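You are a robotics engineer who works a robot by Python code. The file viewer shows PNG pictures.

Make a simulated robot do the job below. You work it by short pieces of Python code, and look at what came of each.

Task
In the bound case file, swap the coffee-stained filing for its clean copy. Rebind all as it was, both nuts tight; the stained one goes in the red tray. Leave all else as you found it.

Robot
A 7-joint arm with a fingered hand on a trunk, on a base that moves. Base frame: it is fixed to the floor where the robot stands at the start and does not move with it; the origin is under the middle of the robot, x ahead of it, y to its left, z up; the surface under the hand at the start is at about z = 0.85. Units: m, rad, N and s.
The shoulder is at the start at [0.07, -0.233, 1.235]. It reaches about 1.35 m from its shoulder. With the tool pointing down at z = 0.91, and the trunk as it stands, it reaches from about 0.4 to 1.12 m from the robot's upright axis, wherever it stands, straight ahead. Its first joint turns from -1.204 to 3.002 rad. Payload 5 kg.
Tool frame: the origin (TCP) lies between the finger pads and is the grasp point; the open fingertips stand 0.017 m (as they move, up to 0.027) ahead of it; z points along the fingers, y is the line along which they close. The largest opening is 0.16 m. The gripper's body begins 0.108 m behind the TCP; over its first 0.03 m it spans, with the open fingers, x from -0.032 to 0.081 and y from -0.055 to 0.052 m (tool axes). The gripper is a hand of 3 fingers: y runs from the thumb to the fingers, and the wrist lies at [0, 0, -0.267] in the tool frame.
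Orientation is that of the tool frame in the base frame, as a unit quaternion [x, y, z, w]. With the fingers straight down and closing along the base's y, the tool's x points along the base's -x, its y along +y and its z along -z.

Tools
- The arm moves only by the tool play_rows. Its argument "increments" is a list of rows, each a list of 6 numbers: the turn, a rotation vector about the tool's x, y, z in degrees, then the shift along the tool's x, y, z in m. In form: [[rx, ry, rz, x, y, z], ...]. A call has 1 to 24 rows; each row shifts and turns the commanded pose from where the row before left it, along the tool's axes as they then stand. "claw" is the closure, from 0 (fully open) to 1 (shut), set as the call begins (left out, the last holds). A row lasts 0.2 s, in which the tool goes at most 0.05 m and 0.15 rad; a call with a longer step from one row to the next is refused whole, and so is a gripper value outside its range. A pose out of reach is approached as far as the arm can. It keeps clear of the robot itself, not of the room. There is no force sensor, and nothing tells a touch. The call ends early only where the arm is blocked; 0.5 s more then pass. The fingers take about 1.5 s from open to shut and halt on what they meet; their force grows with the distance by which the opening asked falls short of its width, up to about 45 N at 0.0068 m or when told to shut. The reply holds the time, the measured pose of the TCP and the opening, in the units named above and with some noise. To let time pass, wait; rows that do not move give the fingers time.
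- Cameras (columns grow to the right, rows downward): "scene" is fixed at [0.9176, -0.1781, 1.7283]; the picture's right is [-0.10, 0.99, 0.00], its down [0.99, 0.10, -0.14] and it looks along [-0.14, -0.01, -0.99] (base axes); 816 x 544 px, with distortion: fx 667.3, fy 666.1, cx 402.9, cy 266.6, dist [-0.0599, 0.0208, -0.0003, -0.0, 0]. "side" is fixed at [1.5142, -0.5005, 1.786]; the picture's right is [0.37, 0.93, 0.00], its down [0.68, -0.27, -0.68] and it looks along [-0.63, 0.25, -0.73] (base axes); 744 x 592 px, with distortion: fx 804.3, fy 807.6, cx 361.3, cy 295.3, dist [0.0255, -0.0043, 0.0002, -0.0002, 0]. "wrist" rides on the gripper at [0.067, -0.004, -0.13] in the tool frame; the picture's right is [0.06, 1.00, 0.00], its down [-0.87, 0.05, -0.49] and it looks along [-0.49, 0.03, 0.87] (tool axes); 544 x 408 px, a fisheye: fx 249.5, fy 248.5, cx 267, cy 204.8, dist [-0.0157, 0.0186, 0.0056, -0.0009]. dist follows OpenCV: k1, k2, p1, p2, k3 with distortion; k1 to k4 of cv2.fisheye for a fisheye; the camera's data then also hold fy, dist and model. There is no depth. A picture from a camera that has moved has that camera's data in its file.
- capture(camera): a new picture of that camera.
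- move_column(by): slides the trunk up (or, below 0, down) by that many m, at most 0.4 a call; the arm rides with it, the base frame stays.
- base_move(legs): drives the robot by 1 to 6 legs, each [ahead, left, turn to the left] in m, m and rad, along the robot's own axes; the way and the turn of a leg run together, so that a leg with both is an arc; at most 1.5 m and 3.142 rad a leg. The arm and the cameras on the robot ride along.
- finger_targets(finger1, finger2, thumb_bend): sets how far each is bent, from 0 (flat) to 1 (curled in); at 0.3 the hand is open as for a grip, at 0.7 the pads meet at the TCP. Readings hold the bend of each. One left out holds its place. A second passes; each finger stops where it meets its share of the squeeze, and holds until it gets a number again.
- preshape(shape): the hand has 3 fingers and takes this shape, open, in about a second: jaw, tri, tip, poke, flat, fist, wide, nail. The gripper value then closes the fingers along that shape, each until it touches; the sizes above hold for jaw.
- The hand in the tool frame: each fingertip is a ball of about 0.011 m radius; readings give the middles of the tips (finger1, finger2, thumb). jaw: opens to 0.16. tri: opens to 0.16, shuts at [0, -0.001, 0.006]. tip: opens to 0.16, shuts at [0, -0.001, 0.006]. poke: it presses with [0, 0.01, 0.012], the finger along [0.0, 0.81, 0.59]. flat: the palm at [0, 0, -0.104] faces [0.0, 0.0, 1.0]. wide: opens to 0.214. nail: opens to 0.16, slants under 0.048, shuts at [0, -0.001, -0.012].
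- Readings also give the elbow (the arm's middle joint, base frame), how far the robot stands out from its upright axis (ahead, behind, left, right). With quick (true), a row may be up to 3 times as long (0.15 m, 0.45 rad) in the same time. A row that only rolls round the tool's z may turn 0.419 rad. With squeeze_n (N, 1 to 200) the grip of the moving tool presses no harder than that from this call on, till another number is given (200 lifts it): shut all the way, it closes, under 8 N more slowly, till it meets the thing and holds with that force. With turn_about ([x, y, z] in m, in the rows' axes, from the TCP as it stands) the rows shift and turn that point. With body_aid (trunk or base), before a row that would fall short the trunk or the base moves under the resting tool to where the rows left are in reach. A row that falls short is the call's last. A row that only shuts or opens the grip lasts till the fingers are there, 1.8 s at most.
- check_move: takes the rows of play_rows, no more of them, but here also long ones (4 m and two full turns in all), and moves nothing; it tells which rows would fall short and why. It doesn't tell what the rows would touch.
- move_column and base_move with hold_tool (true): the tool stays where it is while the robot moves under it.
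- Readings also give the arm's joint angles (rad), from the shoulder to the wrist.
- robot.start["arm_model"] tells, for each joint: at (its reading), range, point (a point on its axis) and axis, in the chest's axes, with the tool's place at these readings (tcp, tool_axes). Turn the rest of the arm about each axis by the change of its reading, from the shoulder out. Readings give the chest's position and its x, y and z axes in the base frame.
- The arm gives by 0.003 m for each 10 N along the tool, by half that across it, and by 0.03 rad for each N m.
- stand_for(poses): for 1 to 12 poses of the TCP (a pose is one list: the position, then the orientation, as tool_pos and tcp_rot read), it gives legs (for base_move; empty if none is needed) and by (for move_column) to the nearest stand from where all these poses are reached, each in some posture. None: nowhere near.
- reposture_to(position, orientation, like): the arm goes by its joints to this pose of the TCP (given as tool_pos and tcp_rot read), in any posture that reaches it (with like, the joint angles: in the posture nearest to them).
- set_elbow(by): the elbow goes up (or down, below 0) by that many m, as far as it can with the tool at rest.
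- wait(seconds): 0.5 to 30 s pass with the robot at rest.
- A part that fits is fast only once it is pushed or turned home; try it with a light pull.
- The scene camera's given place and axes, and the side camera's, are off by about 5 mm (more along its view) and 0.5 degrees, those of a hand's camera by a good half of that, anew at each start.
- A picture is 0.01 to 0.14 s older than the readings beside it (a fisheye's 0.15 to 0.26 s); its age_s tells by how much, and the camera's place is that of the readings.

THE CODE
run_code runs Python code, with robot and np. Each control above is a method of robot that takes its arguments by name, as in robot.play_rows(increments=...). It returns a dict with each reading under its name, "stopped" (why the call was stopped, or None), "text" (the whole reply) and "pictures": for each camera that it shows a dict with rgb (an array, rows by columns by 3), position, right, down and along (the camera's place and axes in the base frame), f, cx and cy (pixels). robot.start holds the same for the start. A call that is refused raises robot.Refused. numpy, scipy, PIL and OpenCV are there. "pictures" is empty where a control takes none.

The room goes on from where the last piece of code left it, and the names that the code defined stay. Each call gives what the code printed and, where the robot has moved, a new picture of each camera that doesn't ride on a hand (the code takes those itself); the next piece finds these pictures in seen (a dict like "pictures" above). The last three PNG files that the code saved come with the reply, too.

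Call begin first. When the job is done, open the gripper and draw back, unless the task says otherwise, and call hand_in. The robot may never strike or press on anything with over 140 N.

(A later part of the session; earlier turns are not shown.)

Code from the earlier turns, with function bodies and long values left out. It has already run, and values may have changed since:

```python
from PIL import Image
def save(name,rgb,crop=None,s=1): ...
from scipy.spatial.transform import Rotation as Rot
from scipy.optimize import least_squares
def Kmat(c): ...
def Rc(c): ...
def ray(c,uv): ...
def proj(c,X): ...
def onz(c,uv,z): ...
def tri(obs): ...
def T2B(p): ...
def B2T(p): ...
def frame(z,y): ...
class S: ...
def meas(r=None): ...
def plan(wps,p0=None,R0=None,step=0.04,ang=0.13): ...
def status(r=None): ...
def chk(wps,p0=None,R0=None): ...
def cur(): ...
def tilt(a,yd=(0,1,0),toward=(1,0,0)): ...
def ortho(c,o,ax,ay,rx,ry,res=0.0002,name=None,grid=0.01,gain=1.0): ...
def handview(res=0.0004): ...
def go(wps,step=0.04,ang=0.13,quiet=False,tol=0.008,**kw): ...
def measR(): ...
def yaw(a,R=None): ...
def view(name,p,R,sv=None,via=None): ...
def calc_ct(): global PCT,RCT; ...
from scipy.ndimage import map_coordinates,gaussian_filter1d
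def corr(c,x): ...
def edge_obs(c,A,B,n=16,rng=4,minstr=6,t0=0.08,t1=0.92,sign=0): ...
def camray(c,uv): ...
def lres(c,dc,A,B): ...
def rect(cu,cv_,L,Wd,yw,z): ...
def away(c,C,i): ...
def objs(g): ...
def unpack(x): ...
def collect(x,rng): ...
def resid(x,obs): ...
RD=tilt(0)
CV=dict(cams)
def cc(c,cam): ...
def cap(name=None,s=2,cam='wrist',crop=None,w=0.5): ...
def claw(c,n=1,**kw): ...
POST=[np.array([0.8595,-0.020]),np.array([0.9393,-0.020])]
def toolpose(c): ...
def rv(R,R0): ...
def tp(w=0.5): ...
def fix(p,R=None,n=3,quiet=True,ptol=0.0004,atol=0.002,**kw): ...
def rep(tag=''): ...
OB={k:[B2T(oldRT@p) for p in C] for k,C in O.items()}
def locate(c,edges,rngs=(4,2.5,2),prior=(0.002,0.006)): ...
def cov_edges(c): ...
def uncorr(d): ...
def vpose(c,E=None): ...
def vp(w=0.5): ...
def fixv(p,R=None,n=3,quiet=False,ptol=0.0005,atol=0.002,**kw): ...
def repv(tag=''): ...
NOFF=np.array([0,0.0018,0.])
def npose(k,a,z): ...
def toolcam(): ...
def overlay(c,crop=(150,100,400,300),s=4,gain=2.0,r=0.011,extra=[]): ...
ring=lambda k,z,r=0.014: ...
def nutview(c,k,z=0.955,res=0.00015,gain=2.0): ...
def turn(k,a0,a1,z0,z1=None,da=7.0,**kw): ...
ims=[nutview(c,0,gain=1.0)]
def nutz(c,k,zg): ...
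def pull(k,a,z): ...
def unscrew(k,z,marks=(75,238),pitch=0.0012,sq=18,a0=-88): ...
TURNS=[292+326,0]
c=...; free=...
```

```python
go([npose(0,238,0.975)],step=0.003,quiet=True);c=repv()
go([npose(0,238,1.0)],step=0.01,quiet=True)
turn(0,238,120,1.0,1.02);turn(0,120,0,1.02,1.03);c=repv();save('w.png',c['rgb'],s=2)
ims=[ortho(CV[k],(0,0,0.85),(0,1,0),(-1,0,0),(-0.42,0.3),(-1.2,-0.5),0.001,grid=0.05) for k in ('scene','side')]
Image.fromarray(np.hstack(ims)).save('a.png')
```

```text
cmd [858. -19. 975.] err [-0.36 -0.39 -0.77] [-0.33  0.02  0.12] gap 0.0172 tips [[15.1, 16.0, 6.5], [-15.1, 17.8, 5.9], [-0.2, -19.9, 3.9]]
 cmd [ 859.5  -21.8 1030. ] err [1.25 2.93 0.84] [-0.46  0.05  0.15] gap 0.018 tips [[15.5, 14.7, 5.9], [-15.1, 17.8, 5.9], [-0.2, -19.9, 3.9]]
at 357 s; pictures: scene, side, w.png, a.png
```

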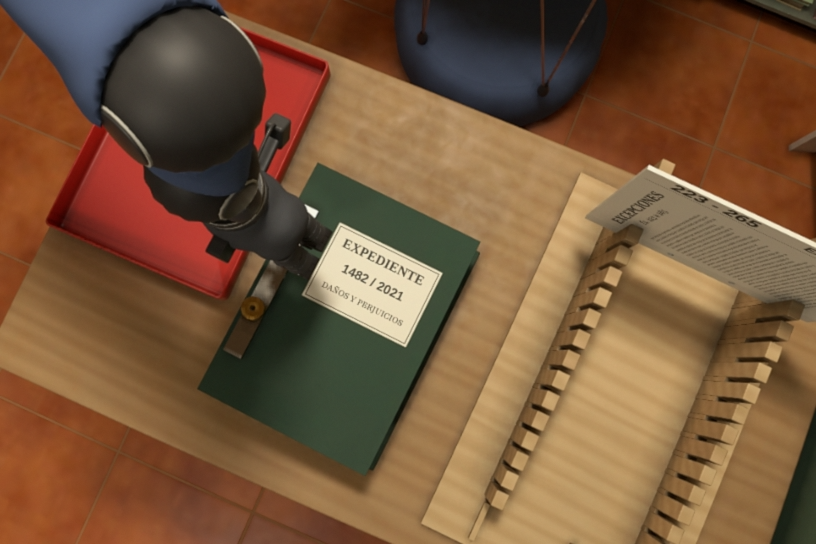

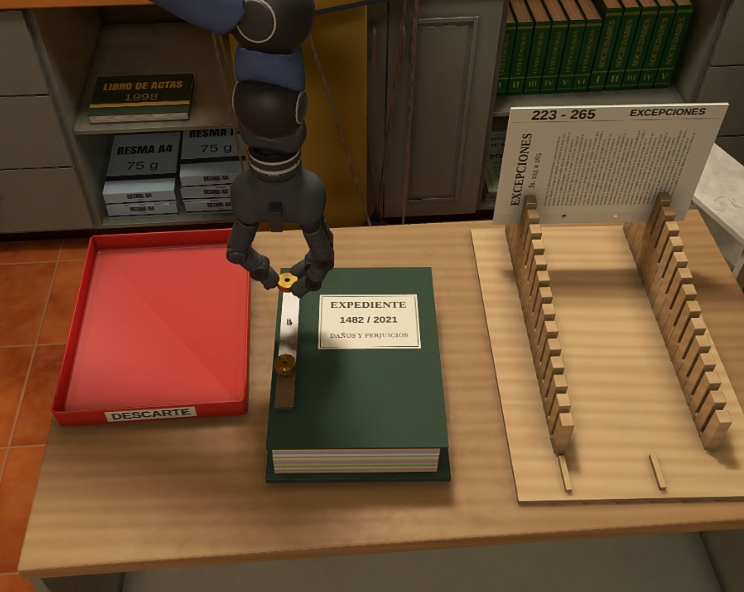

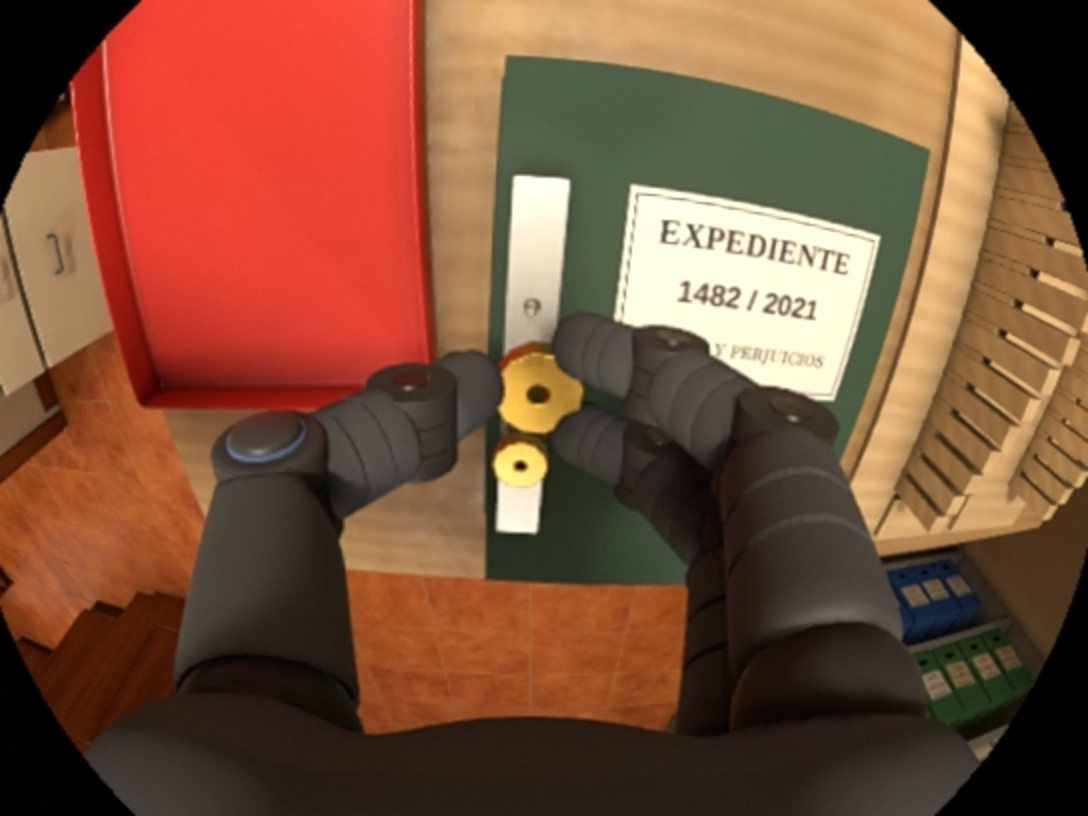

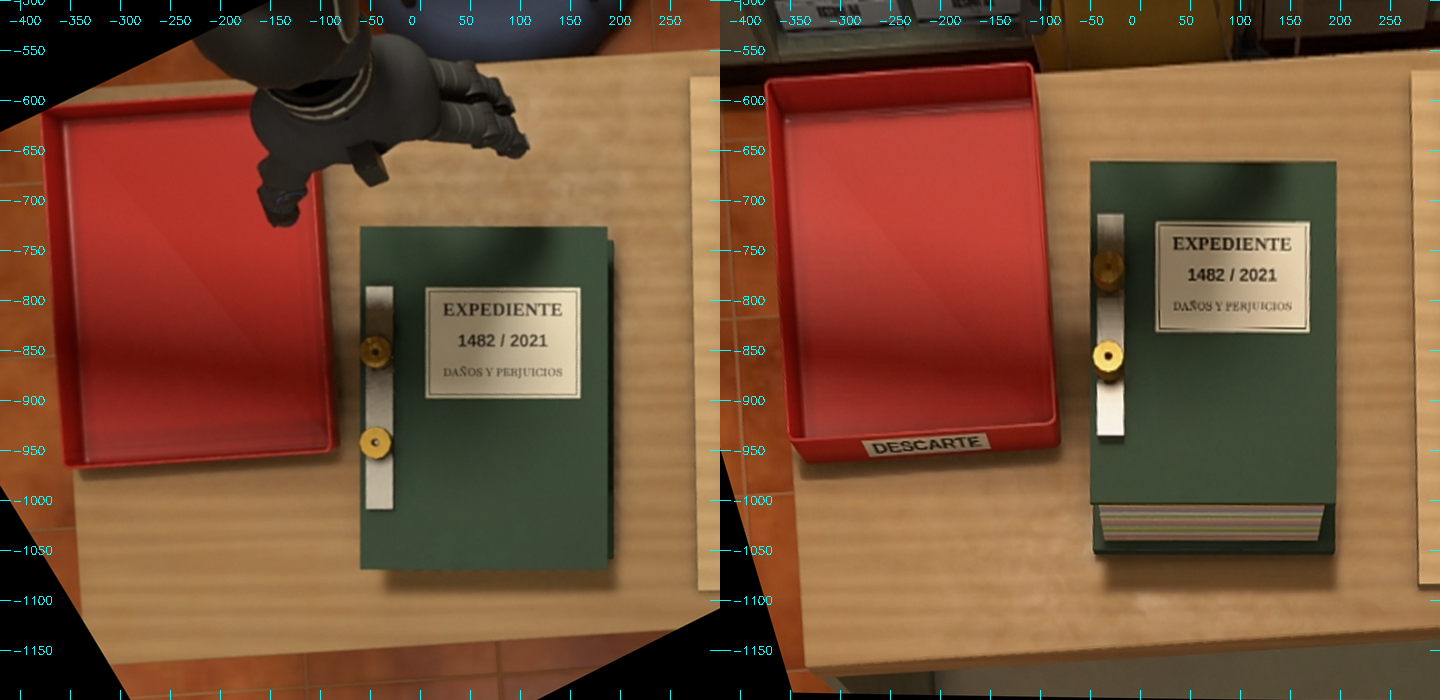

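```python
NP=[np.array([1.122,-0.295]),np.array([1.02,-0.30])]
def ppose(xy,a,z):
    R=yaw(a);return (np.r_[xy,z]-B2T(R@NOFF),R)
chk([ppose(NP[0],0,1.0),ppose(NP[0],0,0.87)])
go([ppose(NP[0],0,1.0),ppose(NP[0],0,0.90)])
def fix(p,R=None,n=1,quiet=False):
    R=S.R if R is None else R;p=np.array(p,float)
    for i in range(n):
        pm,Rm,c=tp();p2,R2=meas();pm=(pm+B2T(p2))/2
        S.p,S.R=T2B(pm),Rm;go([(p,R)],quiet=True)
    if not quiet: return rep('fix')
c=fix(*ppose(NP[0],0,0.90));save('w.png',c['rgb'],s=2)
```

```text
every row is in reach
fingertips at the last pose, as now bent (base frame): [[0.934, -0.658, 0.868], [0.963, -0.666, 0.867], [0.935, -0.696, 0.869]]
t 360.5 T [ 1.125  -0.2949  0.9018] err mm [3.  1.9 1.8] deg [-0.63  0.23  0.09] gap 0.018 q [1.688, 0.663, -2.288, 0.714, -1.19, 0.524, 0.485] stop None
fix cmd [1122.  -296.8  900. ] err [-1.54 -0.22  1.63] [ 0.09 -0.02 -0.26] gap 0.018 tips [[15.5, 14.7, 5.9], [-15.1, 17.8, 5.9], [-0.2, -19.9, 3.9]]
at 363 s; pictures: scene, side, w.png
```

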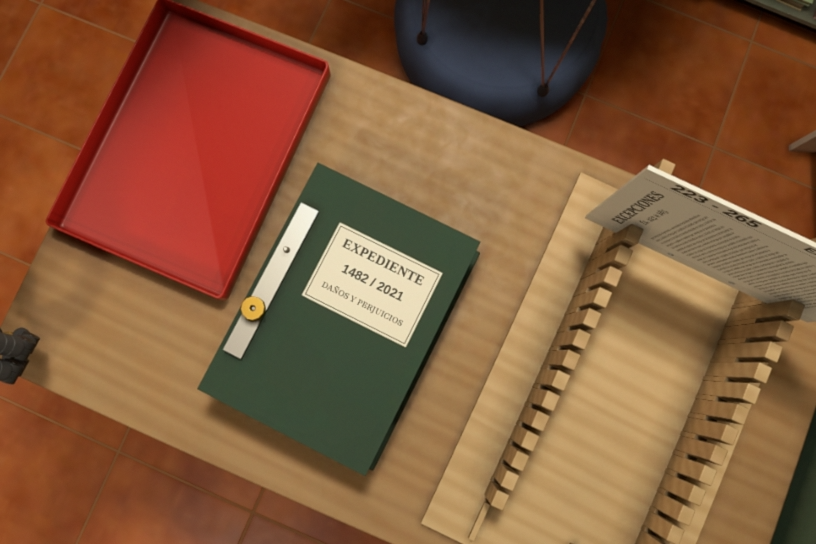

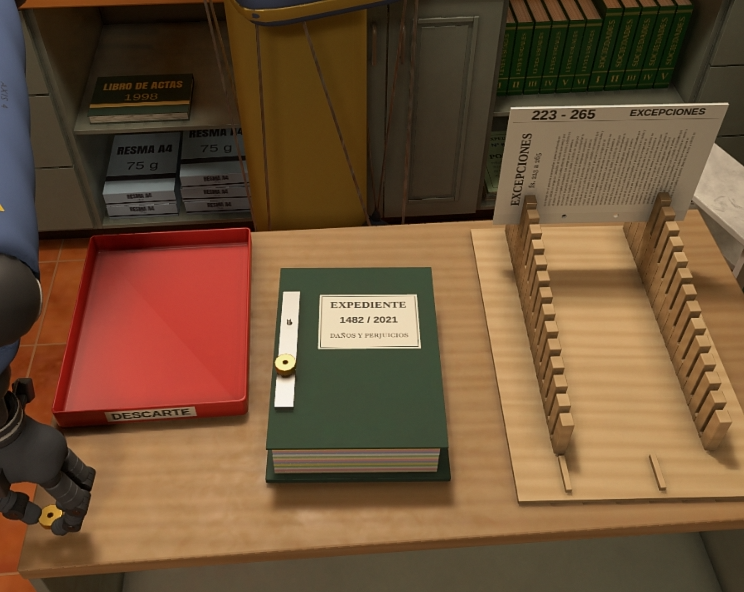

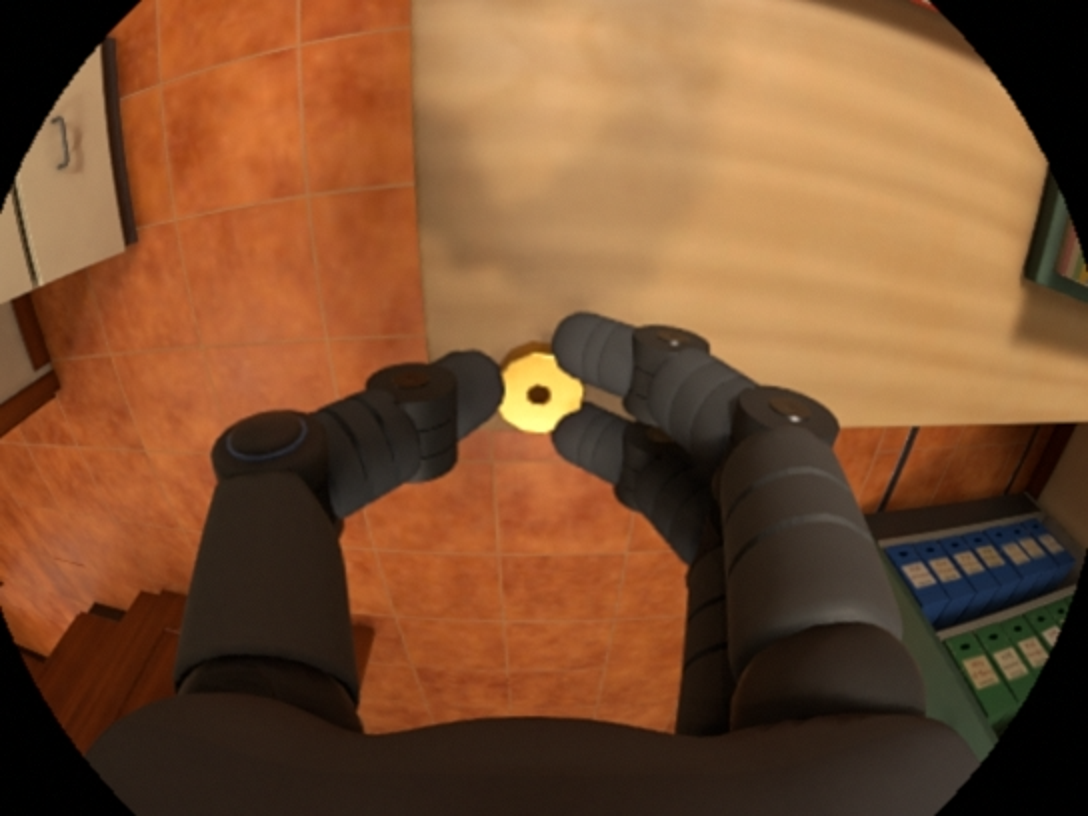

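```python
print(B2T(onz(c,[(207,40),(212,160),(450,213.5),(530,212)],0.85)))
go([ppose(NP[0],0,0.874)],step=0.008,quiet=True);rep()
for z in (0.871,0.869,0.8675,0.866):
    go([ppose(NP[0],0,z)],quiet=True);c=rep()
    e=(B2T(toolpose(c)[0])[2]+meas()[0][2])/2-z
    if z<0.87 and e>0.0022: break
```

```text
[[ 1.023  -0.344   0.85  ]
 [ 1.1153 -0.3393  0.85  ]
 [ 1.1517 -0.0994  0.85  ]
 [ 1.142   0.0758  0.85  ]]
 cmd [1122.  -296.8  874. ] err [-2.1  -1.09  1.25] [ 0.06 -0.12 -0.31] gap 0.0177 tips [[14.7, 14.8, 6.6], [-15.1, 17.8, 5.9], [-0.2, -19.9, 3.9]]
 cmd [1122.  -296.8  871. ] err [-1.51 -0.38  1.76] [ 0.11 -0.12 -0.18] gap 0.0177 tips [[14.7, 14.8, 6.6], [-15.1, 17.8, 5.9], [-0.2, -19.9, 3.9]]
 cmd [1122.  -296.8  869. ] err [-3.2  -1.33  0.95] [ 0.04  0.05 -0.15] gap 0.0177 tips [[14.7, 14.8, 6.6], [-15.1, 17.8, 5.9], [-0.2, -19.9, 3.9]]
 cmd [1122.  -296.8  867.5] err [-2.05 -0.96  1.48] [ 0.15  0.03 -0.23] gap 0.0177 tips [[14.7, 14.8, 6.6], [-15.1, 17.8, 5.9], [-0.2, -19.9, 3.9]]
 cmd [1122.  -296.8  866. ] err [-2.45 -1.36  2.53] [ 0.15 -0.01 -0.23] gap 0.0178 tips [[13.9, 15.6, 5.4], [-15.1, 17.8, 5.9], [0.0, -19.0, 3.4]]
at 369 s; pictures: scene, side
```

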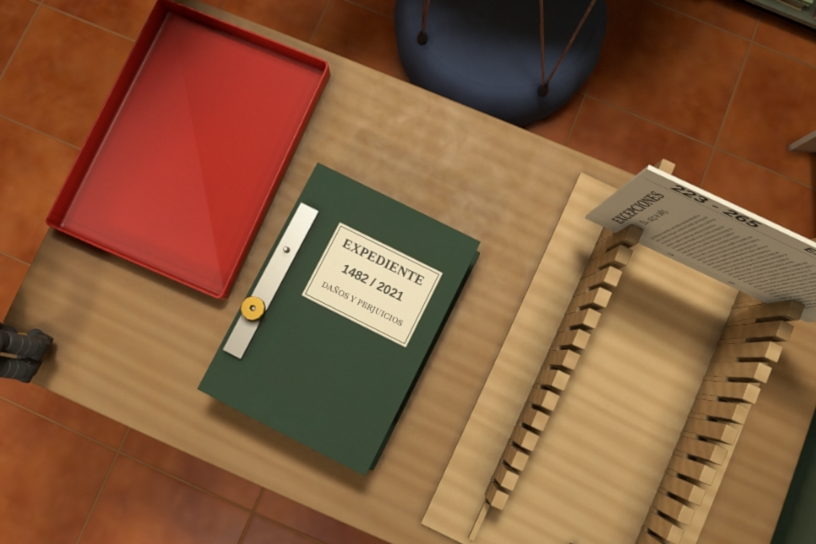

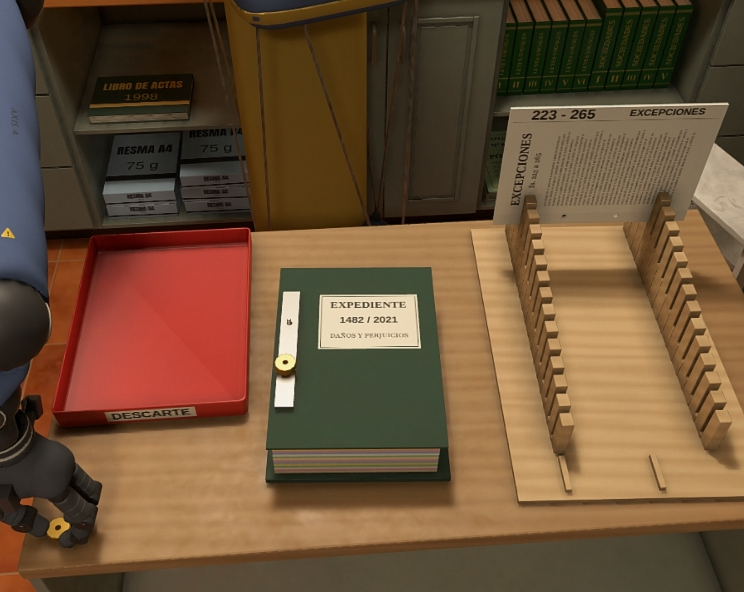

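```python
go([ppose(NP[0],0,0.8672)],quiet=True)
claw(0.72,2)
go([ppose(NP[0],0,0.90)],step=0.01,quiet=True);c=cap('b.png')
go([ppose(NP[0],0,1.02),npose(1,0,1.02),npose(1,-85,1.0),npose(1,-85,0.975)])
claw(0.75)
c=fixv(*npose(1,-85,0.975),n=2)
go([npose(1,-85,0.9625)],step=0.005,quiet=True)
c=fixv(*npose(1,-85,0.9606),n=2)
claw(1,3,squeeze_n=25)
c=repv('closed');ims=[nutview(c,1,gain=1.3)]
for a in (-75,-65,-55,-45):
    turn(1,a-10,a,0.9606,da=5);c=repv(a);ims.append(nutview(c,1,gain=1.3))
Image.fromarray(np.hstack(ims)).save('a.png');print(S.last['joint angles'])
```

```text
t 379.2 T [ 0.9365 -0.0197  0.9739] err mm [-1.   0.5 -1.1] deg [ 0.16  0.04 -0.21] gap 0.0446 q [1.815, 0.703, -2.032, 1.478, -1.286, 0.209, 2.616] stop None
fixv 2 [-0.18 -0.37  0.48] [-0.1  -0.03  0.08]
fixv 2 [ 0.31 -0.17 -0.28] [-0.1  -0.03  0.06]
closed cmd [937.5 -20.2 960.6] err [-0.02  0.19 -0.92] [-0.15 -0.07  0.17] gap 0.0186 tips [[15.1, 14.0, 5.4], [-15.0, 19.6, 6.6], [0.2, -20.3, 4.5]]
-75 cmd [937.6 -20.5 960.6] err [ 0.26 -0.76 -0.51] [ 0.01  0.07 -0.07] gap 0.0177 tips [[15.1, 15.0, 5.0], [-14.9, 17.3, 5.3], [0.2, -20.3, 4.5]]
-65 cmd [937.7 -20.8 960.6] err [ 0.68 -1.4   0.4 ] [ 0.06  0.41 -0.47] gap 0.0173 tips [[14.8, 16.7, 5.5], [-14.9, 16.6, 5.9], [0.2, -18.7, 3.3]]
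-55 cmd [937.8 -21.  960.6] err [1.97 0.15 6.05] [-0.28  0.03 -0.62] gap 0.0141 tips [[15.3, 12.5, 6.0], [-15.4, 14.6, 5.1], [-0.2, -12.5, 0.6]]
-45 cmd [938.  -21.3 960.6] err [2.1  0.39 5.9 ] [ 0.01  0.13 -0.17] gap 0.014 tips [[15.3, 12.5, 6.0], [-15.4, 14.6, 5.1], [-0.2, -12.5, 0.6]]
[1.843, 0.677, -2.117, 1.473, -1.225, 0.237, 1.936]
at 394 s; pictures: scene, side, b.png, a.png
```

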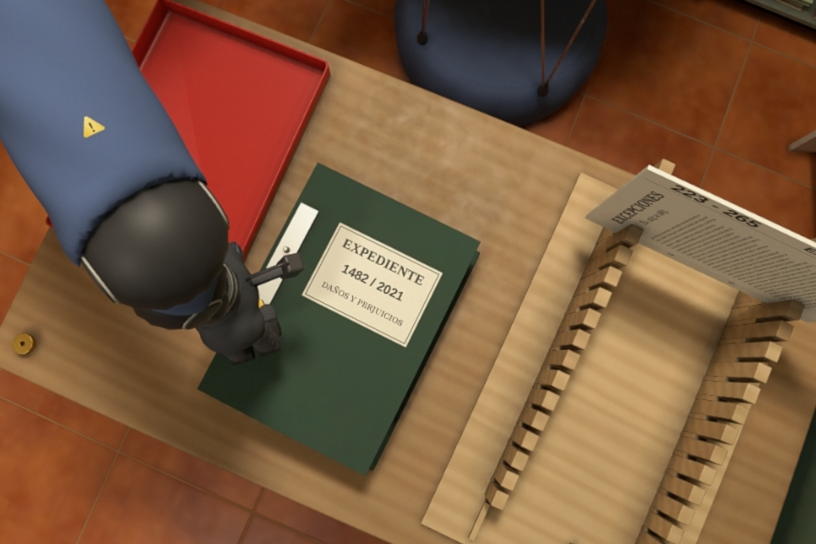

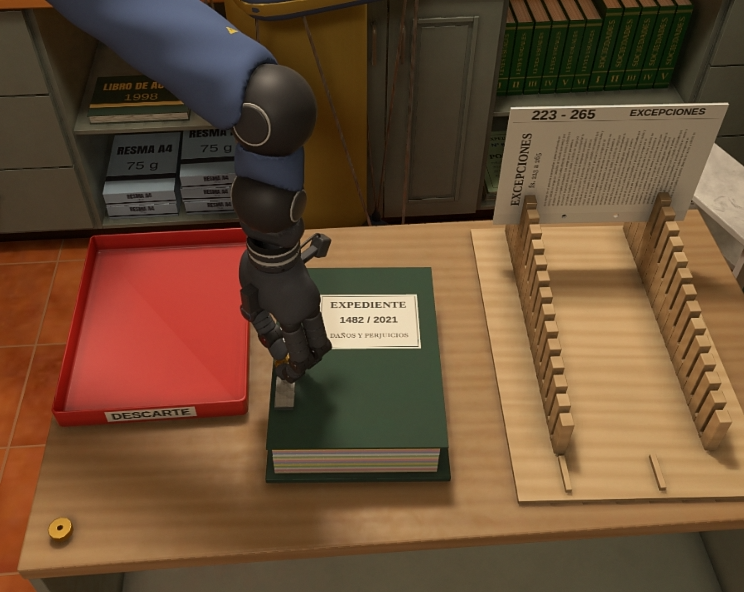

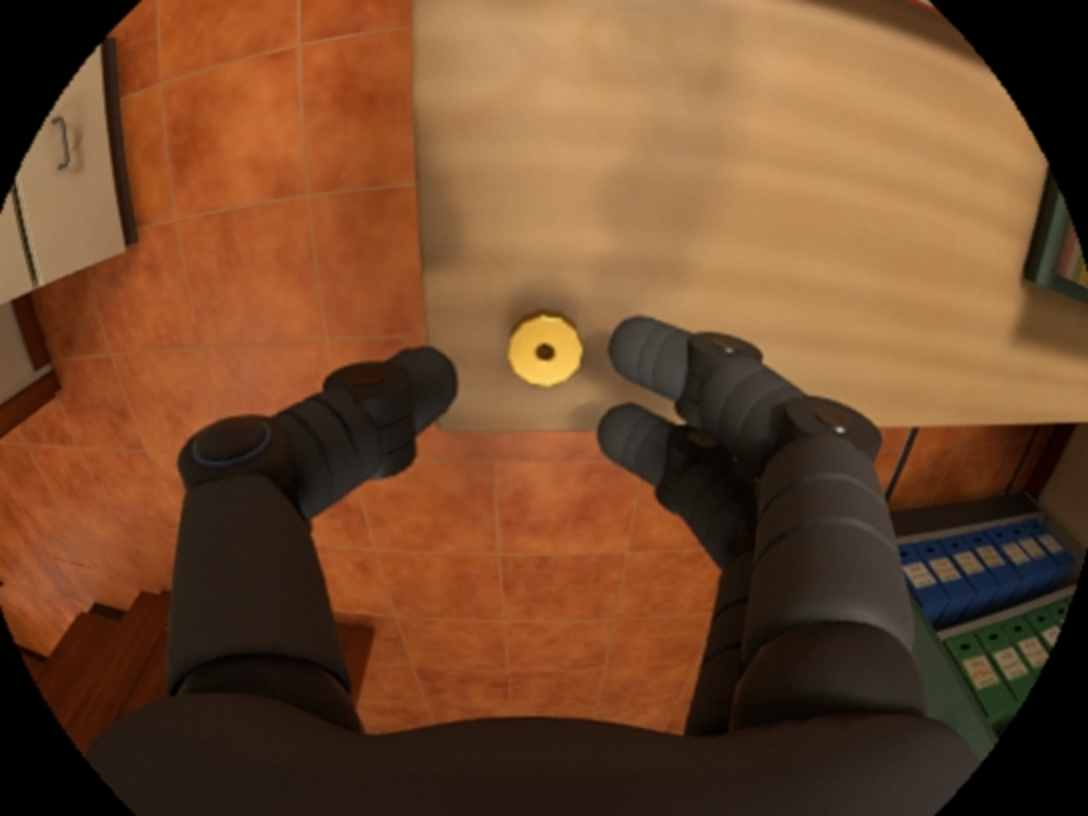

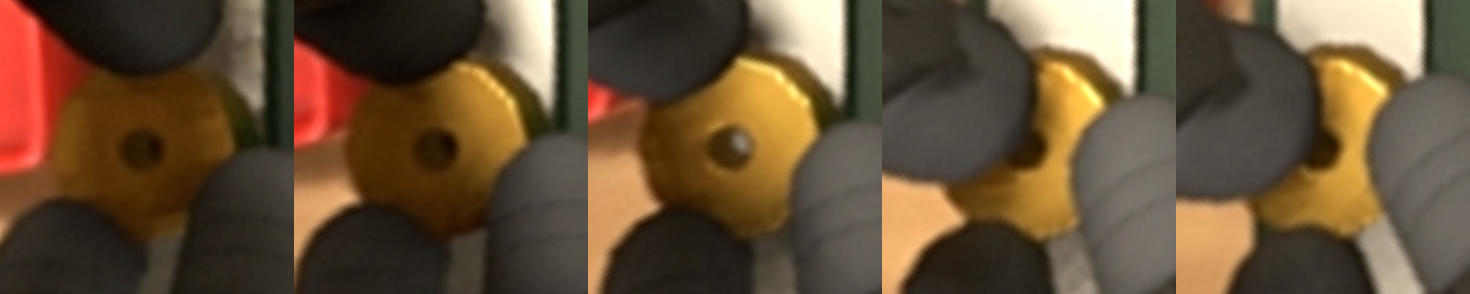

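```python
claw(0.74,1)
LEAN=Rot.from_euler('x',-2.5,degrees=True).as_matrix()
def npose(k,a,z):
    R=yaw(a)@LEAN;return (np.r_[POST[k],z]-B2T(R@NOFF)*[1,1,0],R)
turn(1,-45,-30,0.965);c=fixv(*npose(1,-30,0.963),n=2)
go([npose(1,-30,0.9595)],quiet=True);c=repv()
claw(1,3,squeeze_n=25)
c=repv('closed');ims=[nutview(c,1,gain=1.3)]
a0=-30
for a in (-20,-12,-4,4,12):
    turn(1,a0,a,0.9593,da=5);a0=a;c=repv(a);ims.append(nutview(c,1,gain=1.3))
    if S.pv[2]>0.9625: break
S.a=a0
Image.fromarray(np.hstack(ims)).save('a.png')
```

```text
fixv 2 [ 0.17 -0.45  0.21] [ 0.2  -0.17  0.21]
 cmd [938.4 -21.6 959.5] err [-0.09  0.25  0.09] [ 0.1  -0.14  0.2 ] gap 0.0421 tips [[14.7, 30.9, 6.4], [-14.5, 32.1, 6.5], [0.0, -33.6, 5.7]]
closed cmd [938.4 -21.6 959.5] err [-0.62  0.32 -0.53] [ 0.09 -0.06  0.24] gap 0.0186 tips [[14.5, 12.0, 4.7], [-14.4, 18.7, 6.5], [0.3, -20.5, 3.8]]
-20 cmd [938.7 -21.7 959.3] err [-0.44 -0.21 -0.01] [-0.33 -0.02 -0.27] gap 0.0171 tips [[14.9, 12.3, 5.5], [-15.4, 17.7, 5.9], [-0.1, -19.7, 4.0]]
-12 cmd [938.9 -21.8 959.3] err [0.65 0.13 0.04] [-0.12  0.09 -0.26] gap 0.0168 tips [[14.1, 14.0, 5.5], [-14.5, 16.1, 4.8], [-0.1, -19.7, 4.0]]
-4 cmd [939.2 -21.8 959.3] err [ 0.57 -0.   -0.18] [ 0.06  0.06 -0.03] gap 0.0168 tips [[14.1, 14.0, 5.5], [-14.5, 16.1, 4.8], [-0.1, -19.7, 4.0]]
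4 cmd [939.4 -21.8 959.3] err [ 0.43 -0.02  0.38] [-0.06  0.19 -0.02] gap 0.0168 tips [[14.1, 14.0, 5.5], [-14.5, 16.1, 4.8], [-0.1, -19.7, 4.0]]
12 cmd [939.7 -21.8 959.3] err [0.43 0.14 0.28] [-0.13  0.19 -0.03] gap 0.0169 tips [[14.1, 14.0, 5.5], [-14.5, 16.1, 4.8], [-0.1, -21.1, 4.3]]
at 410 s; pictures: scene, side, a.png
```

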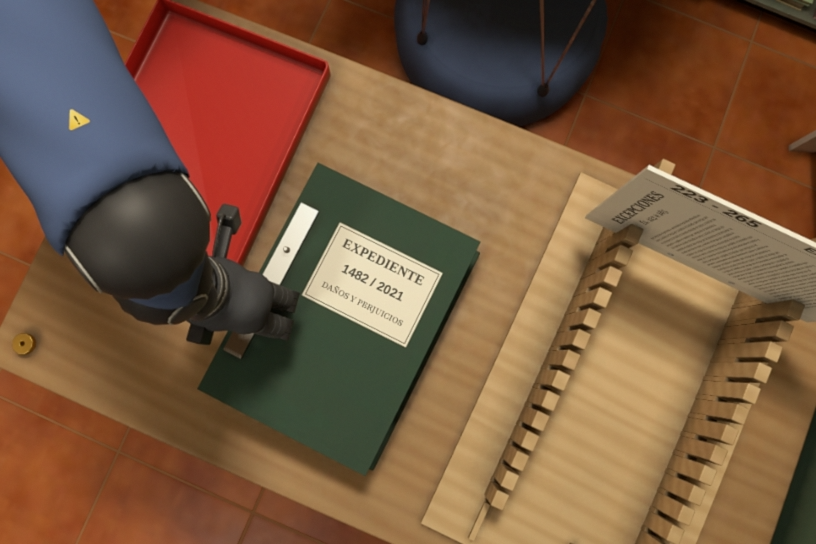

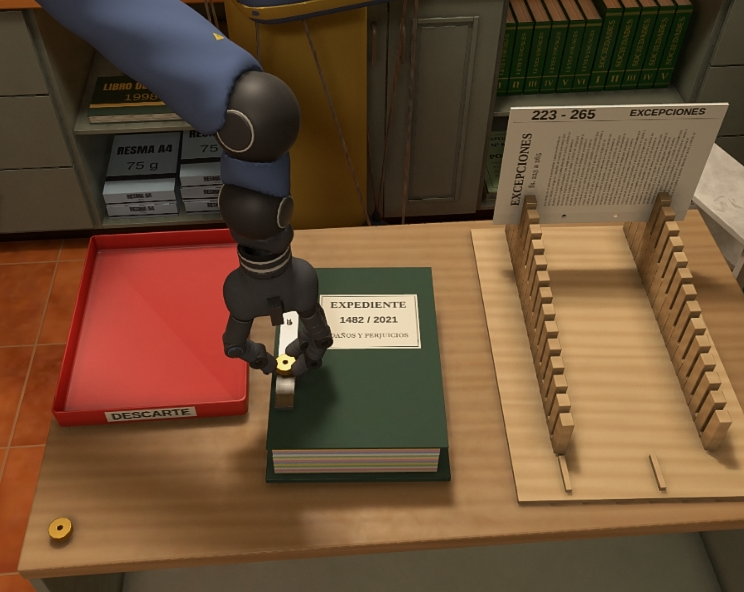

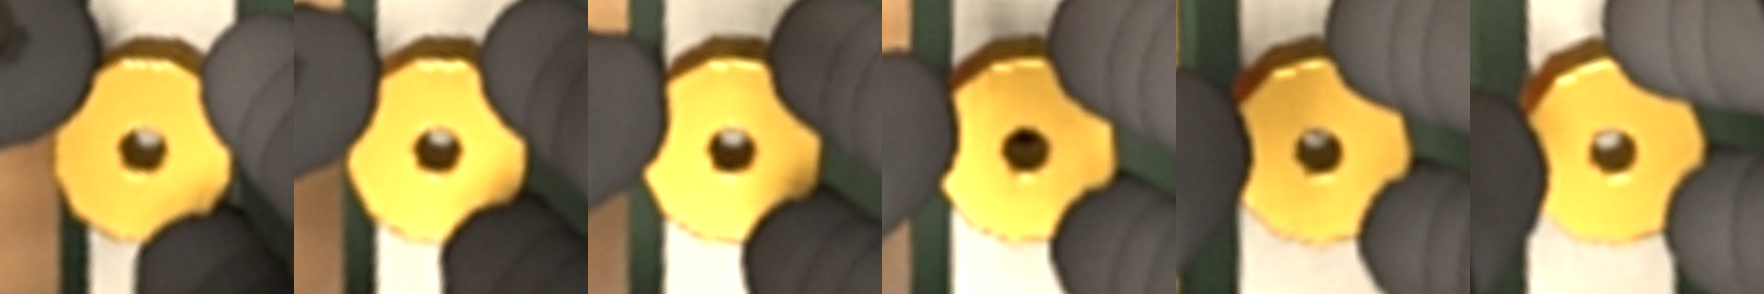

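```python
turn(1,12,25,0.9593,0.9603);turn(1,25,232,0.9603,0.9608);S.a=232;c=repv();print(S.last['joint angles'])
TURNS[1]=232+30
for i,z in enumerate((0.9606,0.961,0.9615,0.962,0.9625)):
    free,c=unscrew(1,z,marks=(232,) if i<2 else (20,130,232),pitch=0.001,a0=-92);TURNS[1]+=S.a+92
    if free: break
print(free,TURNS)
Image.fromarray(overlay(c,gain=1.2,extra=ring(1,0.955)+ring(1,0.955,0.0035))).save('a.png')
```

```text
cmd [937.9 -18.9 960.8] err [-0.52 -0.92 -0.83] [ 0.11 -0.17 -0.4 ] gap 0.0165 tips [[15.4, 15.0, 5.7], [-15.2, 16.8, 6.2], [0.4, -19.0, 3.7]]
[1.934, 0.625, -2.29, 1.527, -1.101, 0.257, -2.81]
fixv 2 [-1.82  2.66 -0.25] [-0.29 -0.11 -0.41]
STOPPED/SHORT t: 440.8
tool_pos: [0.8814, -0.3493, 0.9647]
tcp_rot: [-0.43, 0.903, 0.016, 0.004]
finger_gap: 0.0013
shape: tri
bend: [0.66, 0.77, 0.7]
fingertips: [[0.0153, 0.0198, 0.005], [-0.0152, -0.0075, 0.0006], [-0.0004, -0.0117, 0.0054]]
joint angles: [1.89, 0.653, -2.203, 1.459, -1.143, 0.318, -0.093]
elbow: [0.5174, -0.5505, 1.4807]
joints allow a turn about the tool's z of: [3.142, -2.967]
trunk travel left (down, up): [-0.745, 0.195]
robot x, y, heading: [-0.0001, 0.002, -0.001]
stands out: [0.943, 0.28, 0.28, 0.659]
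chest position: [0.009, -0.0076, 1.352]
chest axes: [[1.0, 0.0001, -0.0063], [-0.0001, 1.0, 0.0053], [0.0063, -0.0053, 1.0]]
t 440.8 T [ 0.948  -0.011   0.9647] err mm [7.  9.6 3.6] deg [ 0.84 -1.35 -1.59] gap 0.0013 q [1.89, 0.653, -2.203, 1.459, -1.143, 0.318, -0.093] stop None
Traceback (most recent call last):
  File "code35", line 5, in <module>
    free,c=unscrew(1,z,marks=(232,) if i<2 else (20,130,232),pitch=0.001,a0=-92);TURNS[1]+=S.a+92
           ~~~~~~~^^^^^^^^^^^^^^^^^^^^^^^^^^^^^^^^^^^^^^^^^^^^^^^^^^^^^^^^^^^^^^
  File "code28", line 22, in unscrew
    z1=z+(m-a)/360*pitch;turn(k,a,m,z,z1);a=m;z=z1;S.a=a
                         ~~~~^^^^^^^^^^^^
  File "code24", line 6, in turn
    go([npose(k,a0+(a1-a0)*i/n,z0+(z1-z0)*i/n) for i in range(1,n+1)],quiet=True,**kw)
    ~~^^^^^^^^^^^^^^^^^^^^^^^^^^^^^^^^^^^^^^^^^^^^^^^^^^^^^^^^^^^^^^^^^^^^^^^^^^^^^^^^
  File "code10", line 10, in go
    print('STOPPED/SHORT',r['text']);status(r);S.p,S.R=meas(r);raise RuntimeError('move ended early')
                                                               ^^^^^^^^^^^^^^^^^^^^^^^^^^^^^^^^^^^^^^
RuntimeError: move ended early
at 441 s; pictures: scene, side
```

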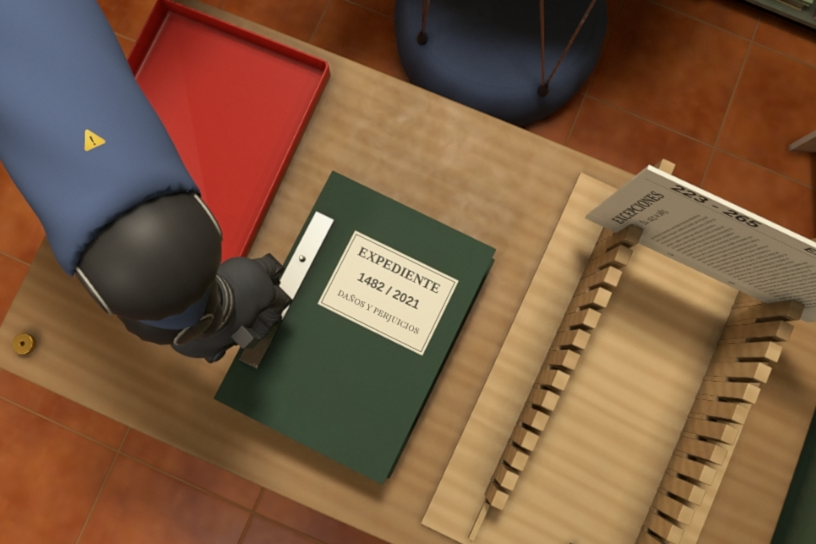

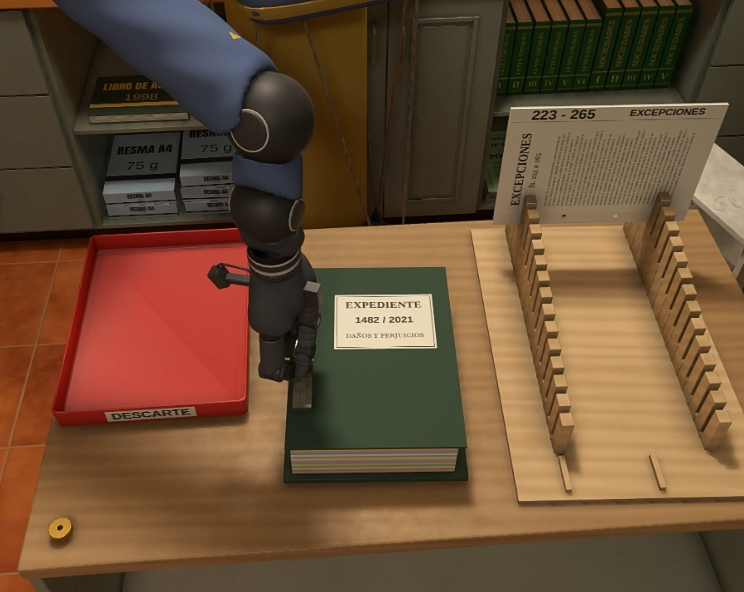

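```python
c=cap('b.png')
p=cur();go([(p+[0,0,0.03],None)],step=0.006,tol=0.02);claw(0.5)
go([(cur()+[0,0,0.03],None),((0.92,0.06,1.04),RD)],tol=0.02)
c=fix((0.92,0.06,1.04),RD);save('w.png',c['rgb'],s=2)
sc=cap(cam='scene',w=0);sd=cap(cam='side',w=0)
Image.fromarray(np.hstack([ortho(k,(0,0,0.933),(0,1,0),(-1,0,0),(-0.07,0.25),(-1.08,-0.72),0.0005,grid=0.02) for k in (c,sd)])).save('a.png')
```

```text
t 442.7 T [ 0.9417 -0.0099  0.9907] err mm [-6.3  1.  -4. ] deg [-0.17  0.47  0.67] gap 0.0002 q [1.916, 0.653, -2.192, 1.464, -1.18, 0.344, -0.11] stop None
t 446.3 T [0.9128 0.0613 1.0356] err mm [-7.2  1.3 -4.4] deg [-0.03  0.81  0.34] gap 0.0803 q [1.93, 0.576, -2.103, 1.496, -1.269, 0.33, 1.246] stop None
fix cmd [ 920.   60. 1040.] err [-0.05 -0.13  2.52] [ 0.19 -0.17  0.03] gap 0.0803 tips [[15.3, 50.7, 6.5], [-15.1, 51.0, 6.0], [0.4, -52.2, 5.3]]
at 448 s; pictures: scene, side, b.png, w.png, a.png
```

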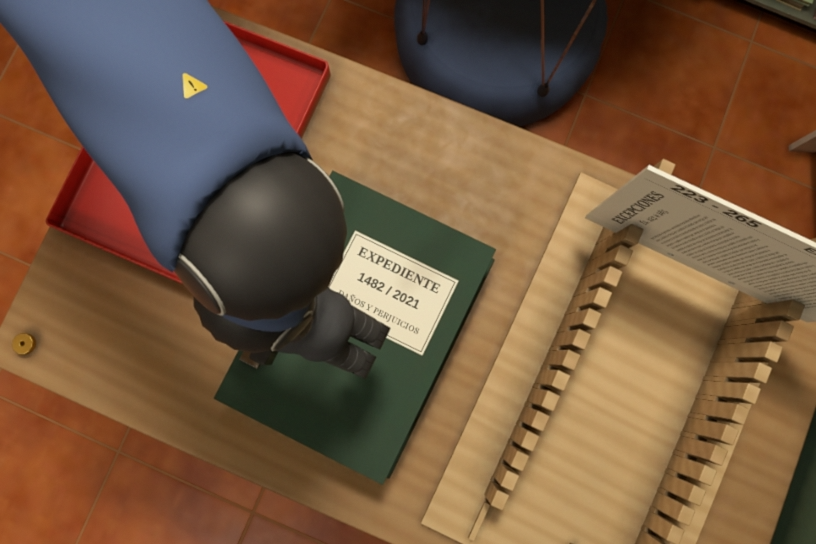

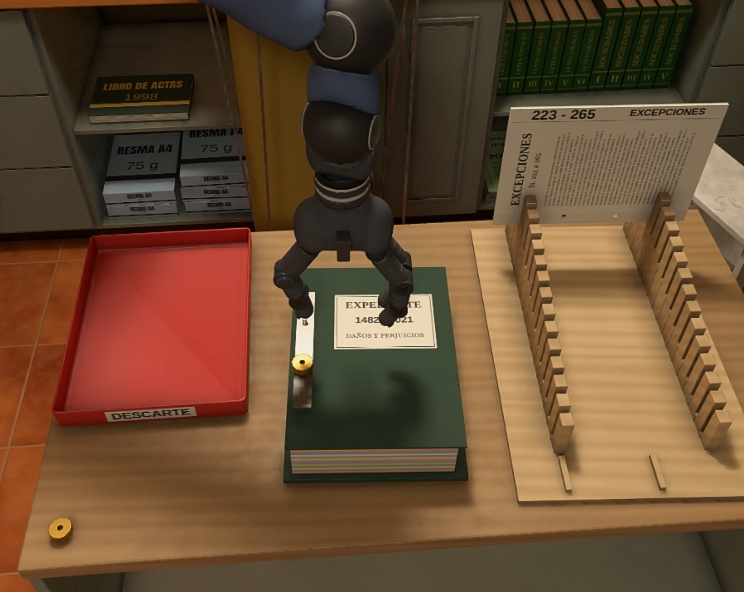

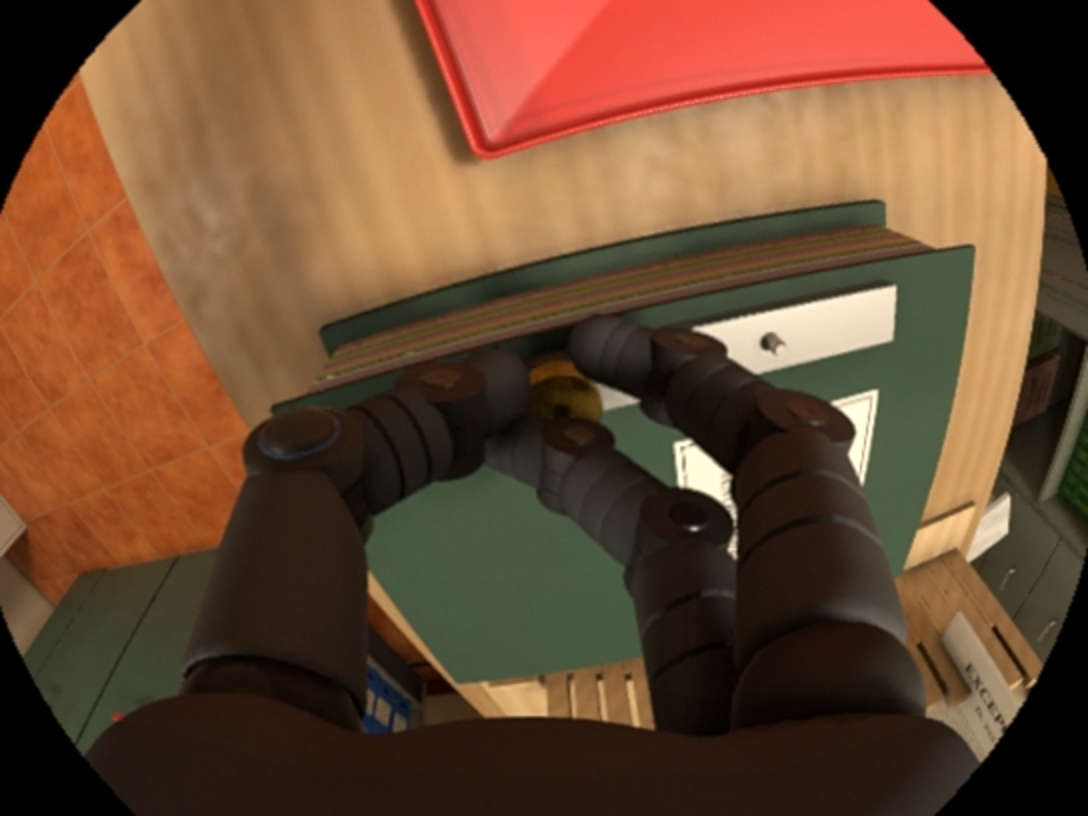

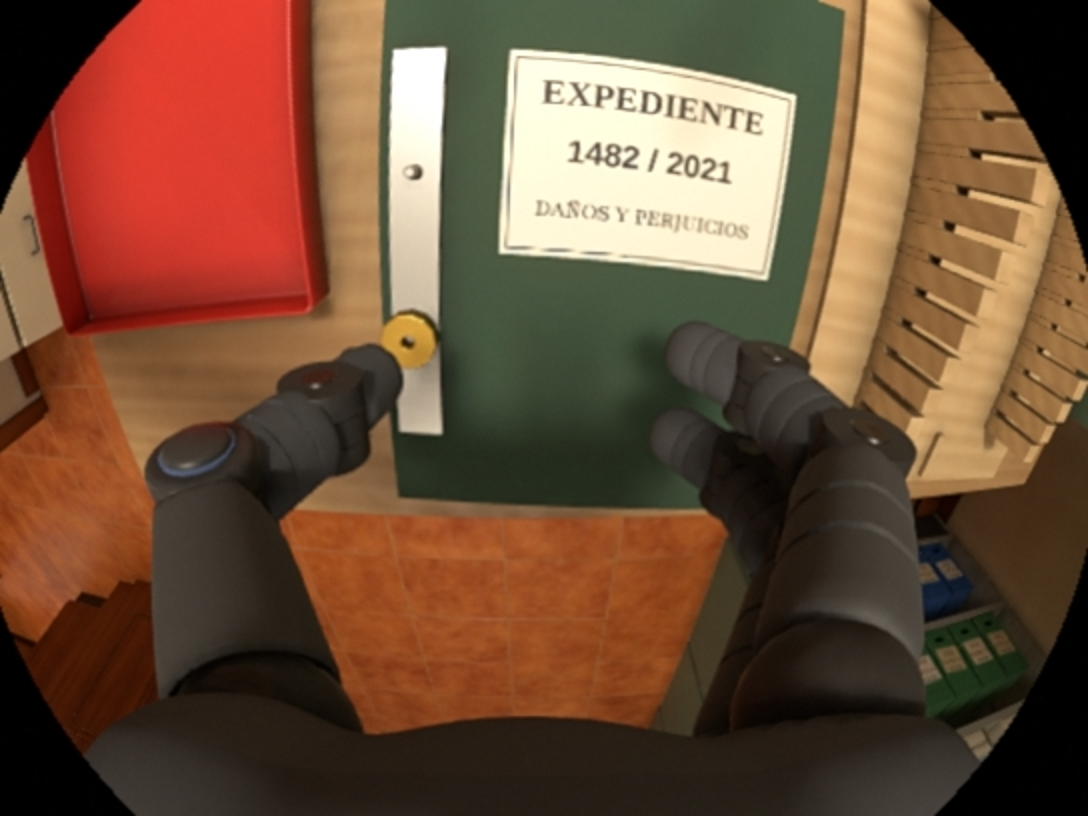

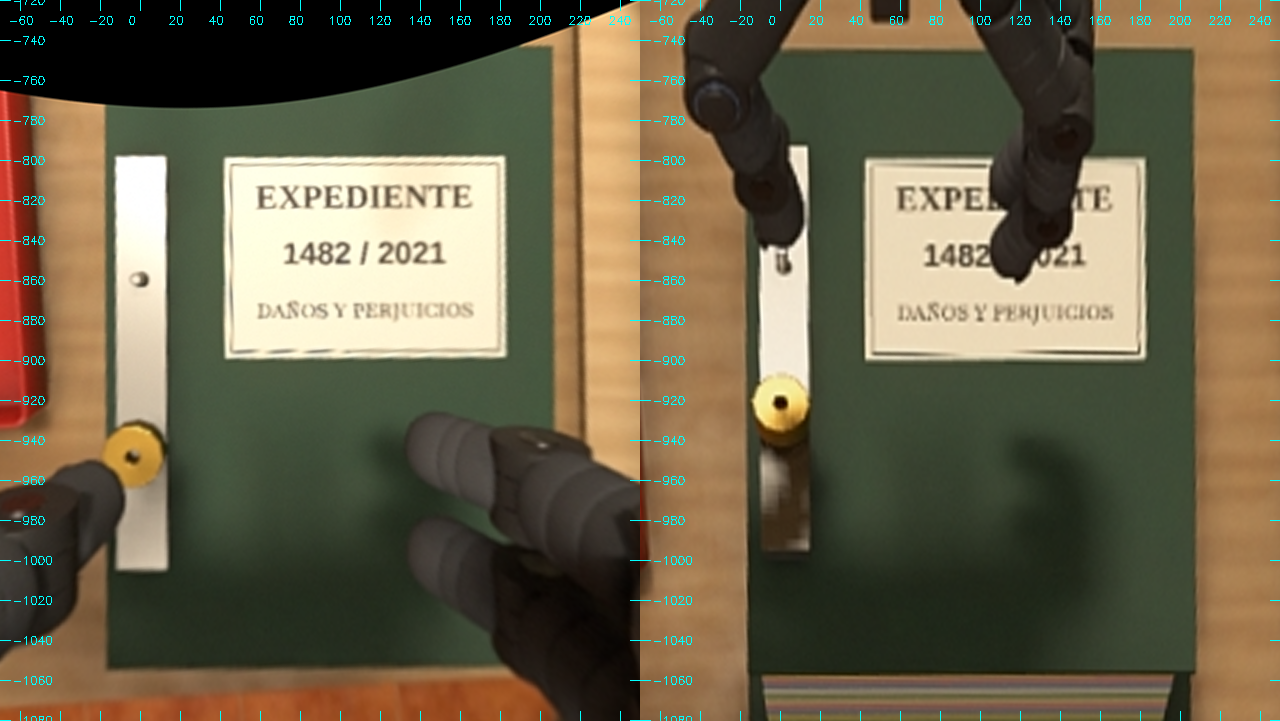

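```python
def xf(P,x,ctr):
    P=np.array(P,float);c_,s_=np.cos(x[2]),np.sin(x[2]);Rz=np.array([[c_,-s_,0],[s_,c_,0],[0,0,1]])
    return (P-ctr)@Rz.T+ctr+[x[0],x[1],0]
def fit2d(cams,efn,x0,ctr,rngs=(5,3,2),wts=None):
    x=np.array(x0,float)
    for rng in rngs:
        obs=[]
        for j,c in enumerate(cams):
            for A,B,n in efn(c):
                e=edge_obs(c,xf(A,x,ctr),xf(B,x,ctr),n,rng,10)
                if len(e)>=3: obs.append((c,A,B,camray(c,e),1 if wts is None else wts[j]))
        def f(x):
            r=np.concatenate([lres(c,dc,xf(A,x,ctr),xf(B,x,ctr))*w for c,A,B,dc,w in obs])/0.3
            return np.sign(r)*np.sqrt(2*np.log1p(r**2/2))
        s=least_squares(f,x,x_scale=0.001);x=s.x
    return x,np.median(np.abs(s.fun)),len(s.fun)
OB0={k:[p.copy() for p in v] for k,v in OB.items()};POST0=[p.copy() for p in POST];CTR=np.array([0.8994,0.0726,0])
def cov_edges0(c):
    E=[(OB0['label'][i],OB0['label'][(i+1)%4],16) for i in range(4)]
    return E+[(OB0['cover'][i],OB0['cover'][(i+1)%4],16) for i in range(4) if away(c,OB['cover'],i)]
def setfile(x):
    global FX
    FX=np.array(x)
    for k in ('cover','label','bar'): OB[k]=[xf(p,x,CTR) for p in OB0[k]]
    for k in (0,1): POST[k]=xf(np.r_[POST0[k],0],x,CTR)[:2]
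for cs in ([sc],[sd],[c],[sc,sd]): print(fit2d(cs,cov_edges0,(0,0.022,0),CTR))
setfile(fit2d([sc,sd],cov_edges0,(0,0.022,0),CTR)[0]);print(POST)
def filechk():
    x,m,n=fit2d([cap(cam='side',w=0),cap(cam='scene',w=0)],cov_edges0,FX,CTR);d=(x-FX)*1000
    if np.abs(d[:2]).max()>0.7: print('FILE MOVED',d);setfile(x)
    return d
LEAN=Rot.from_euler('x',-1.0,degrees=True).as_matrix()
def regrip(k,a0,z,sq):
    claw(0.75,1);p=cur();go([(p+[0,0,0.008],None)],quiet=True)
    turn(k,S.a,a0,cur()[2],z+0.008,da=7.4);S.a=a0
    filechk()
    fixv(*npose(k,a0,z+0.005),n=2,quiet=True);go([npose(k,a0,z)],quiet=True);p,R,c=vp();e=p-cur()
    if np.linalg.norm(e[:2])>0.0008 or abs(e[2])>0.0006:
        S.p=T2B(cur()+0.7*e);go([npose(k,a0,z)],quiet=True);p,R,c=vp();e=p-cur()
    assert np.linalg.norm(e)<0.002,e
    claw(1,2,squeeze_n=sq);g=S.last['finger_gap'];print('grip',np.round(e*1000,2),g)
    assert 0.0145<g<0.022
def unscrew(k,z,marks=(75,232),pitch=0.001,sq=18,a0=-90):
    regrip(k,a0,z,sq);a=a0
    for m in marks:
        z1=z+(m-a)/360*pitch;turn(k,a,m,z,z1,tol=0.006);a=m;z=z1;S.a=a
        d,zz,c=pull(k,a,z);print('yaw',a,'z cmd',round(z,4),'is',round(zz,4),'pull gives',round(d,2),'gap',S.last['finger_gap'],'nut z',round(nutz(c,k,z-0.005),4))
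        if d>2.0: return True,c
    return False,c
claw(0.75);go([npose(1,0,1.0),npose(1,-80,0.975)]);S.a=-80;fixv(*npose(1,-80,0.975),n=2)
go([npose(1,-80,0.964)],quiet=True)
free,c=unscrew(1,0.961);TURNS[1]+=322
print(filechk())
Image.fromarray(overlay(c,gain=1.2,extra=ring(1,0.955)+ring(1,0.955,0.0035))).save('a.png')
```

```text
(array([0.0004, 0.0223, 0.0056]), np.float64(0.3427062069303642), 93)
(array([0.0003, 0.0223, 0.0047]), np.float64(0.40698694212441766), 99)
(array([-0.001 ,  0.0222,  0.0042]), np.float64(0.2543000730841858), 101)
(array([0.0004, 0.0223, 0.0053]), np.float64(0.4109908549880265), 192)
[array([0.8604, 0.0021]), array([0.9402, 0.0025])]
t 452.4 T [0.9394 0.0014 0.9746] err mm [ 1.  -0.8 -0.4] deg [ 0.12 -0.36  0.08] gap 0.0391 q [1.812, 0.679, -2.033, 1.48, -1.264, 0.188, 2.555] stop None
fixv 2 [0.38 0.34 0.67] [-0.13 -0.2  -0.01]
grip [0.88 0.22 0.06] 0.0167
yaw 75 z cmd 0.9615 is 0.9606 pull gives 0.34 gap 0.0174 nut z 0.9562
yaw 232 z cmd 0.9619 is 0.9607 pull gives 0.41 gap 0.0156 nut z 0.9579
[-0.01    0.0642  0.308 ]
at 477 s; pictures: scene, side, a.png
```

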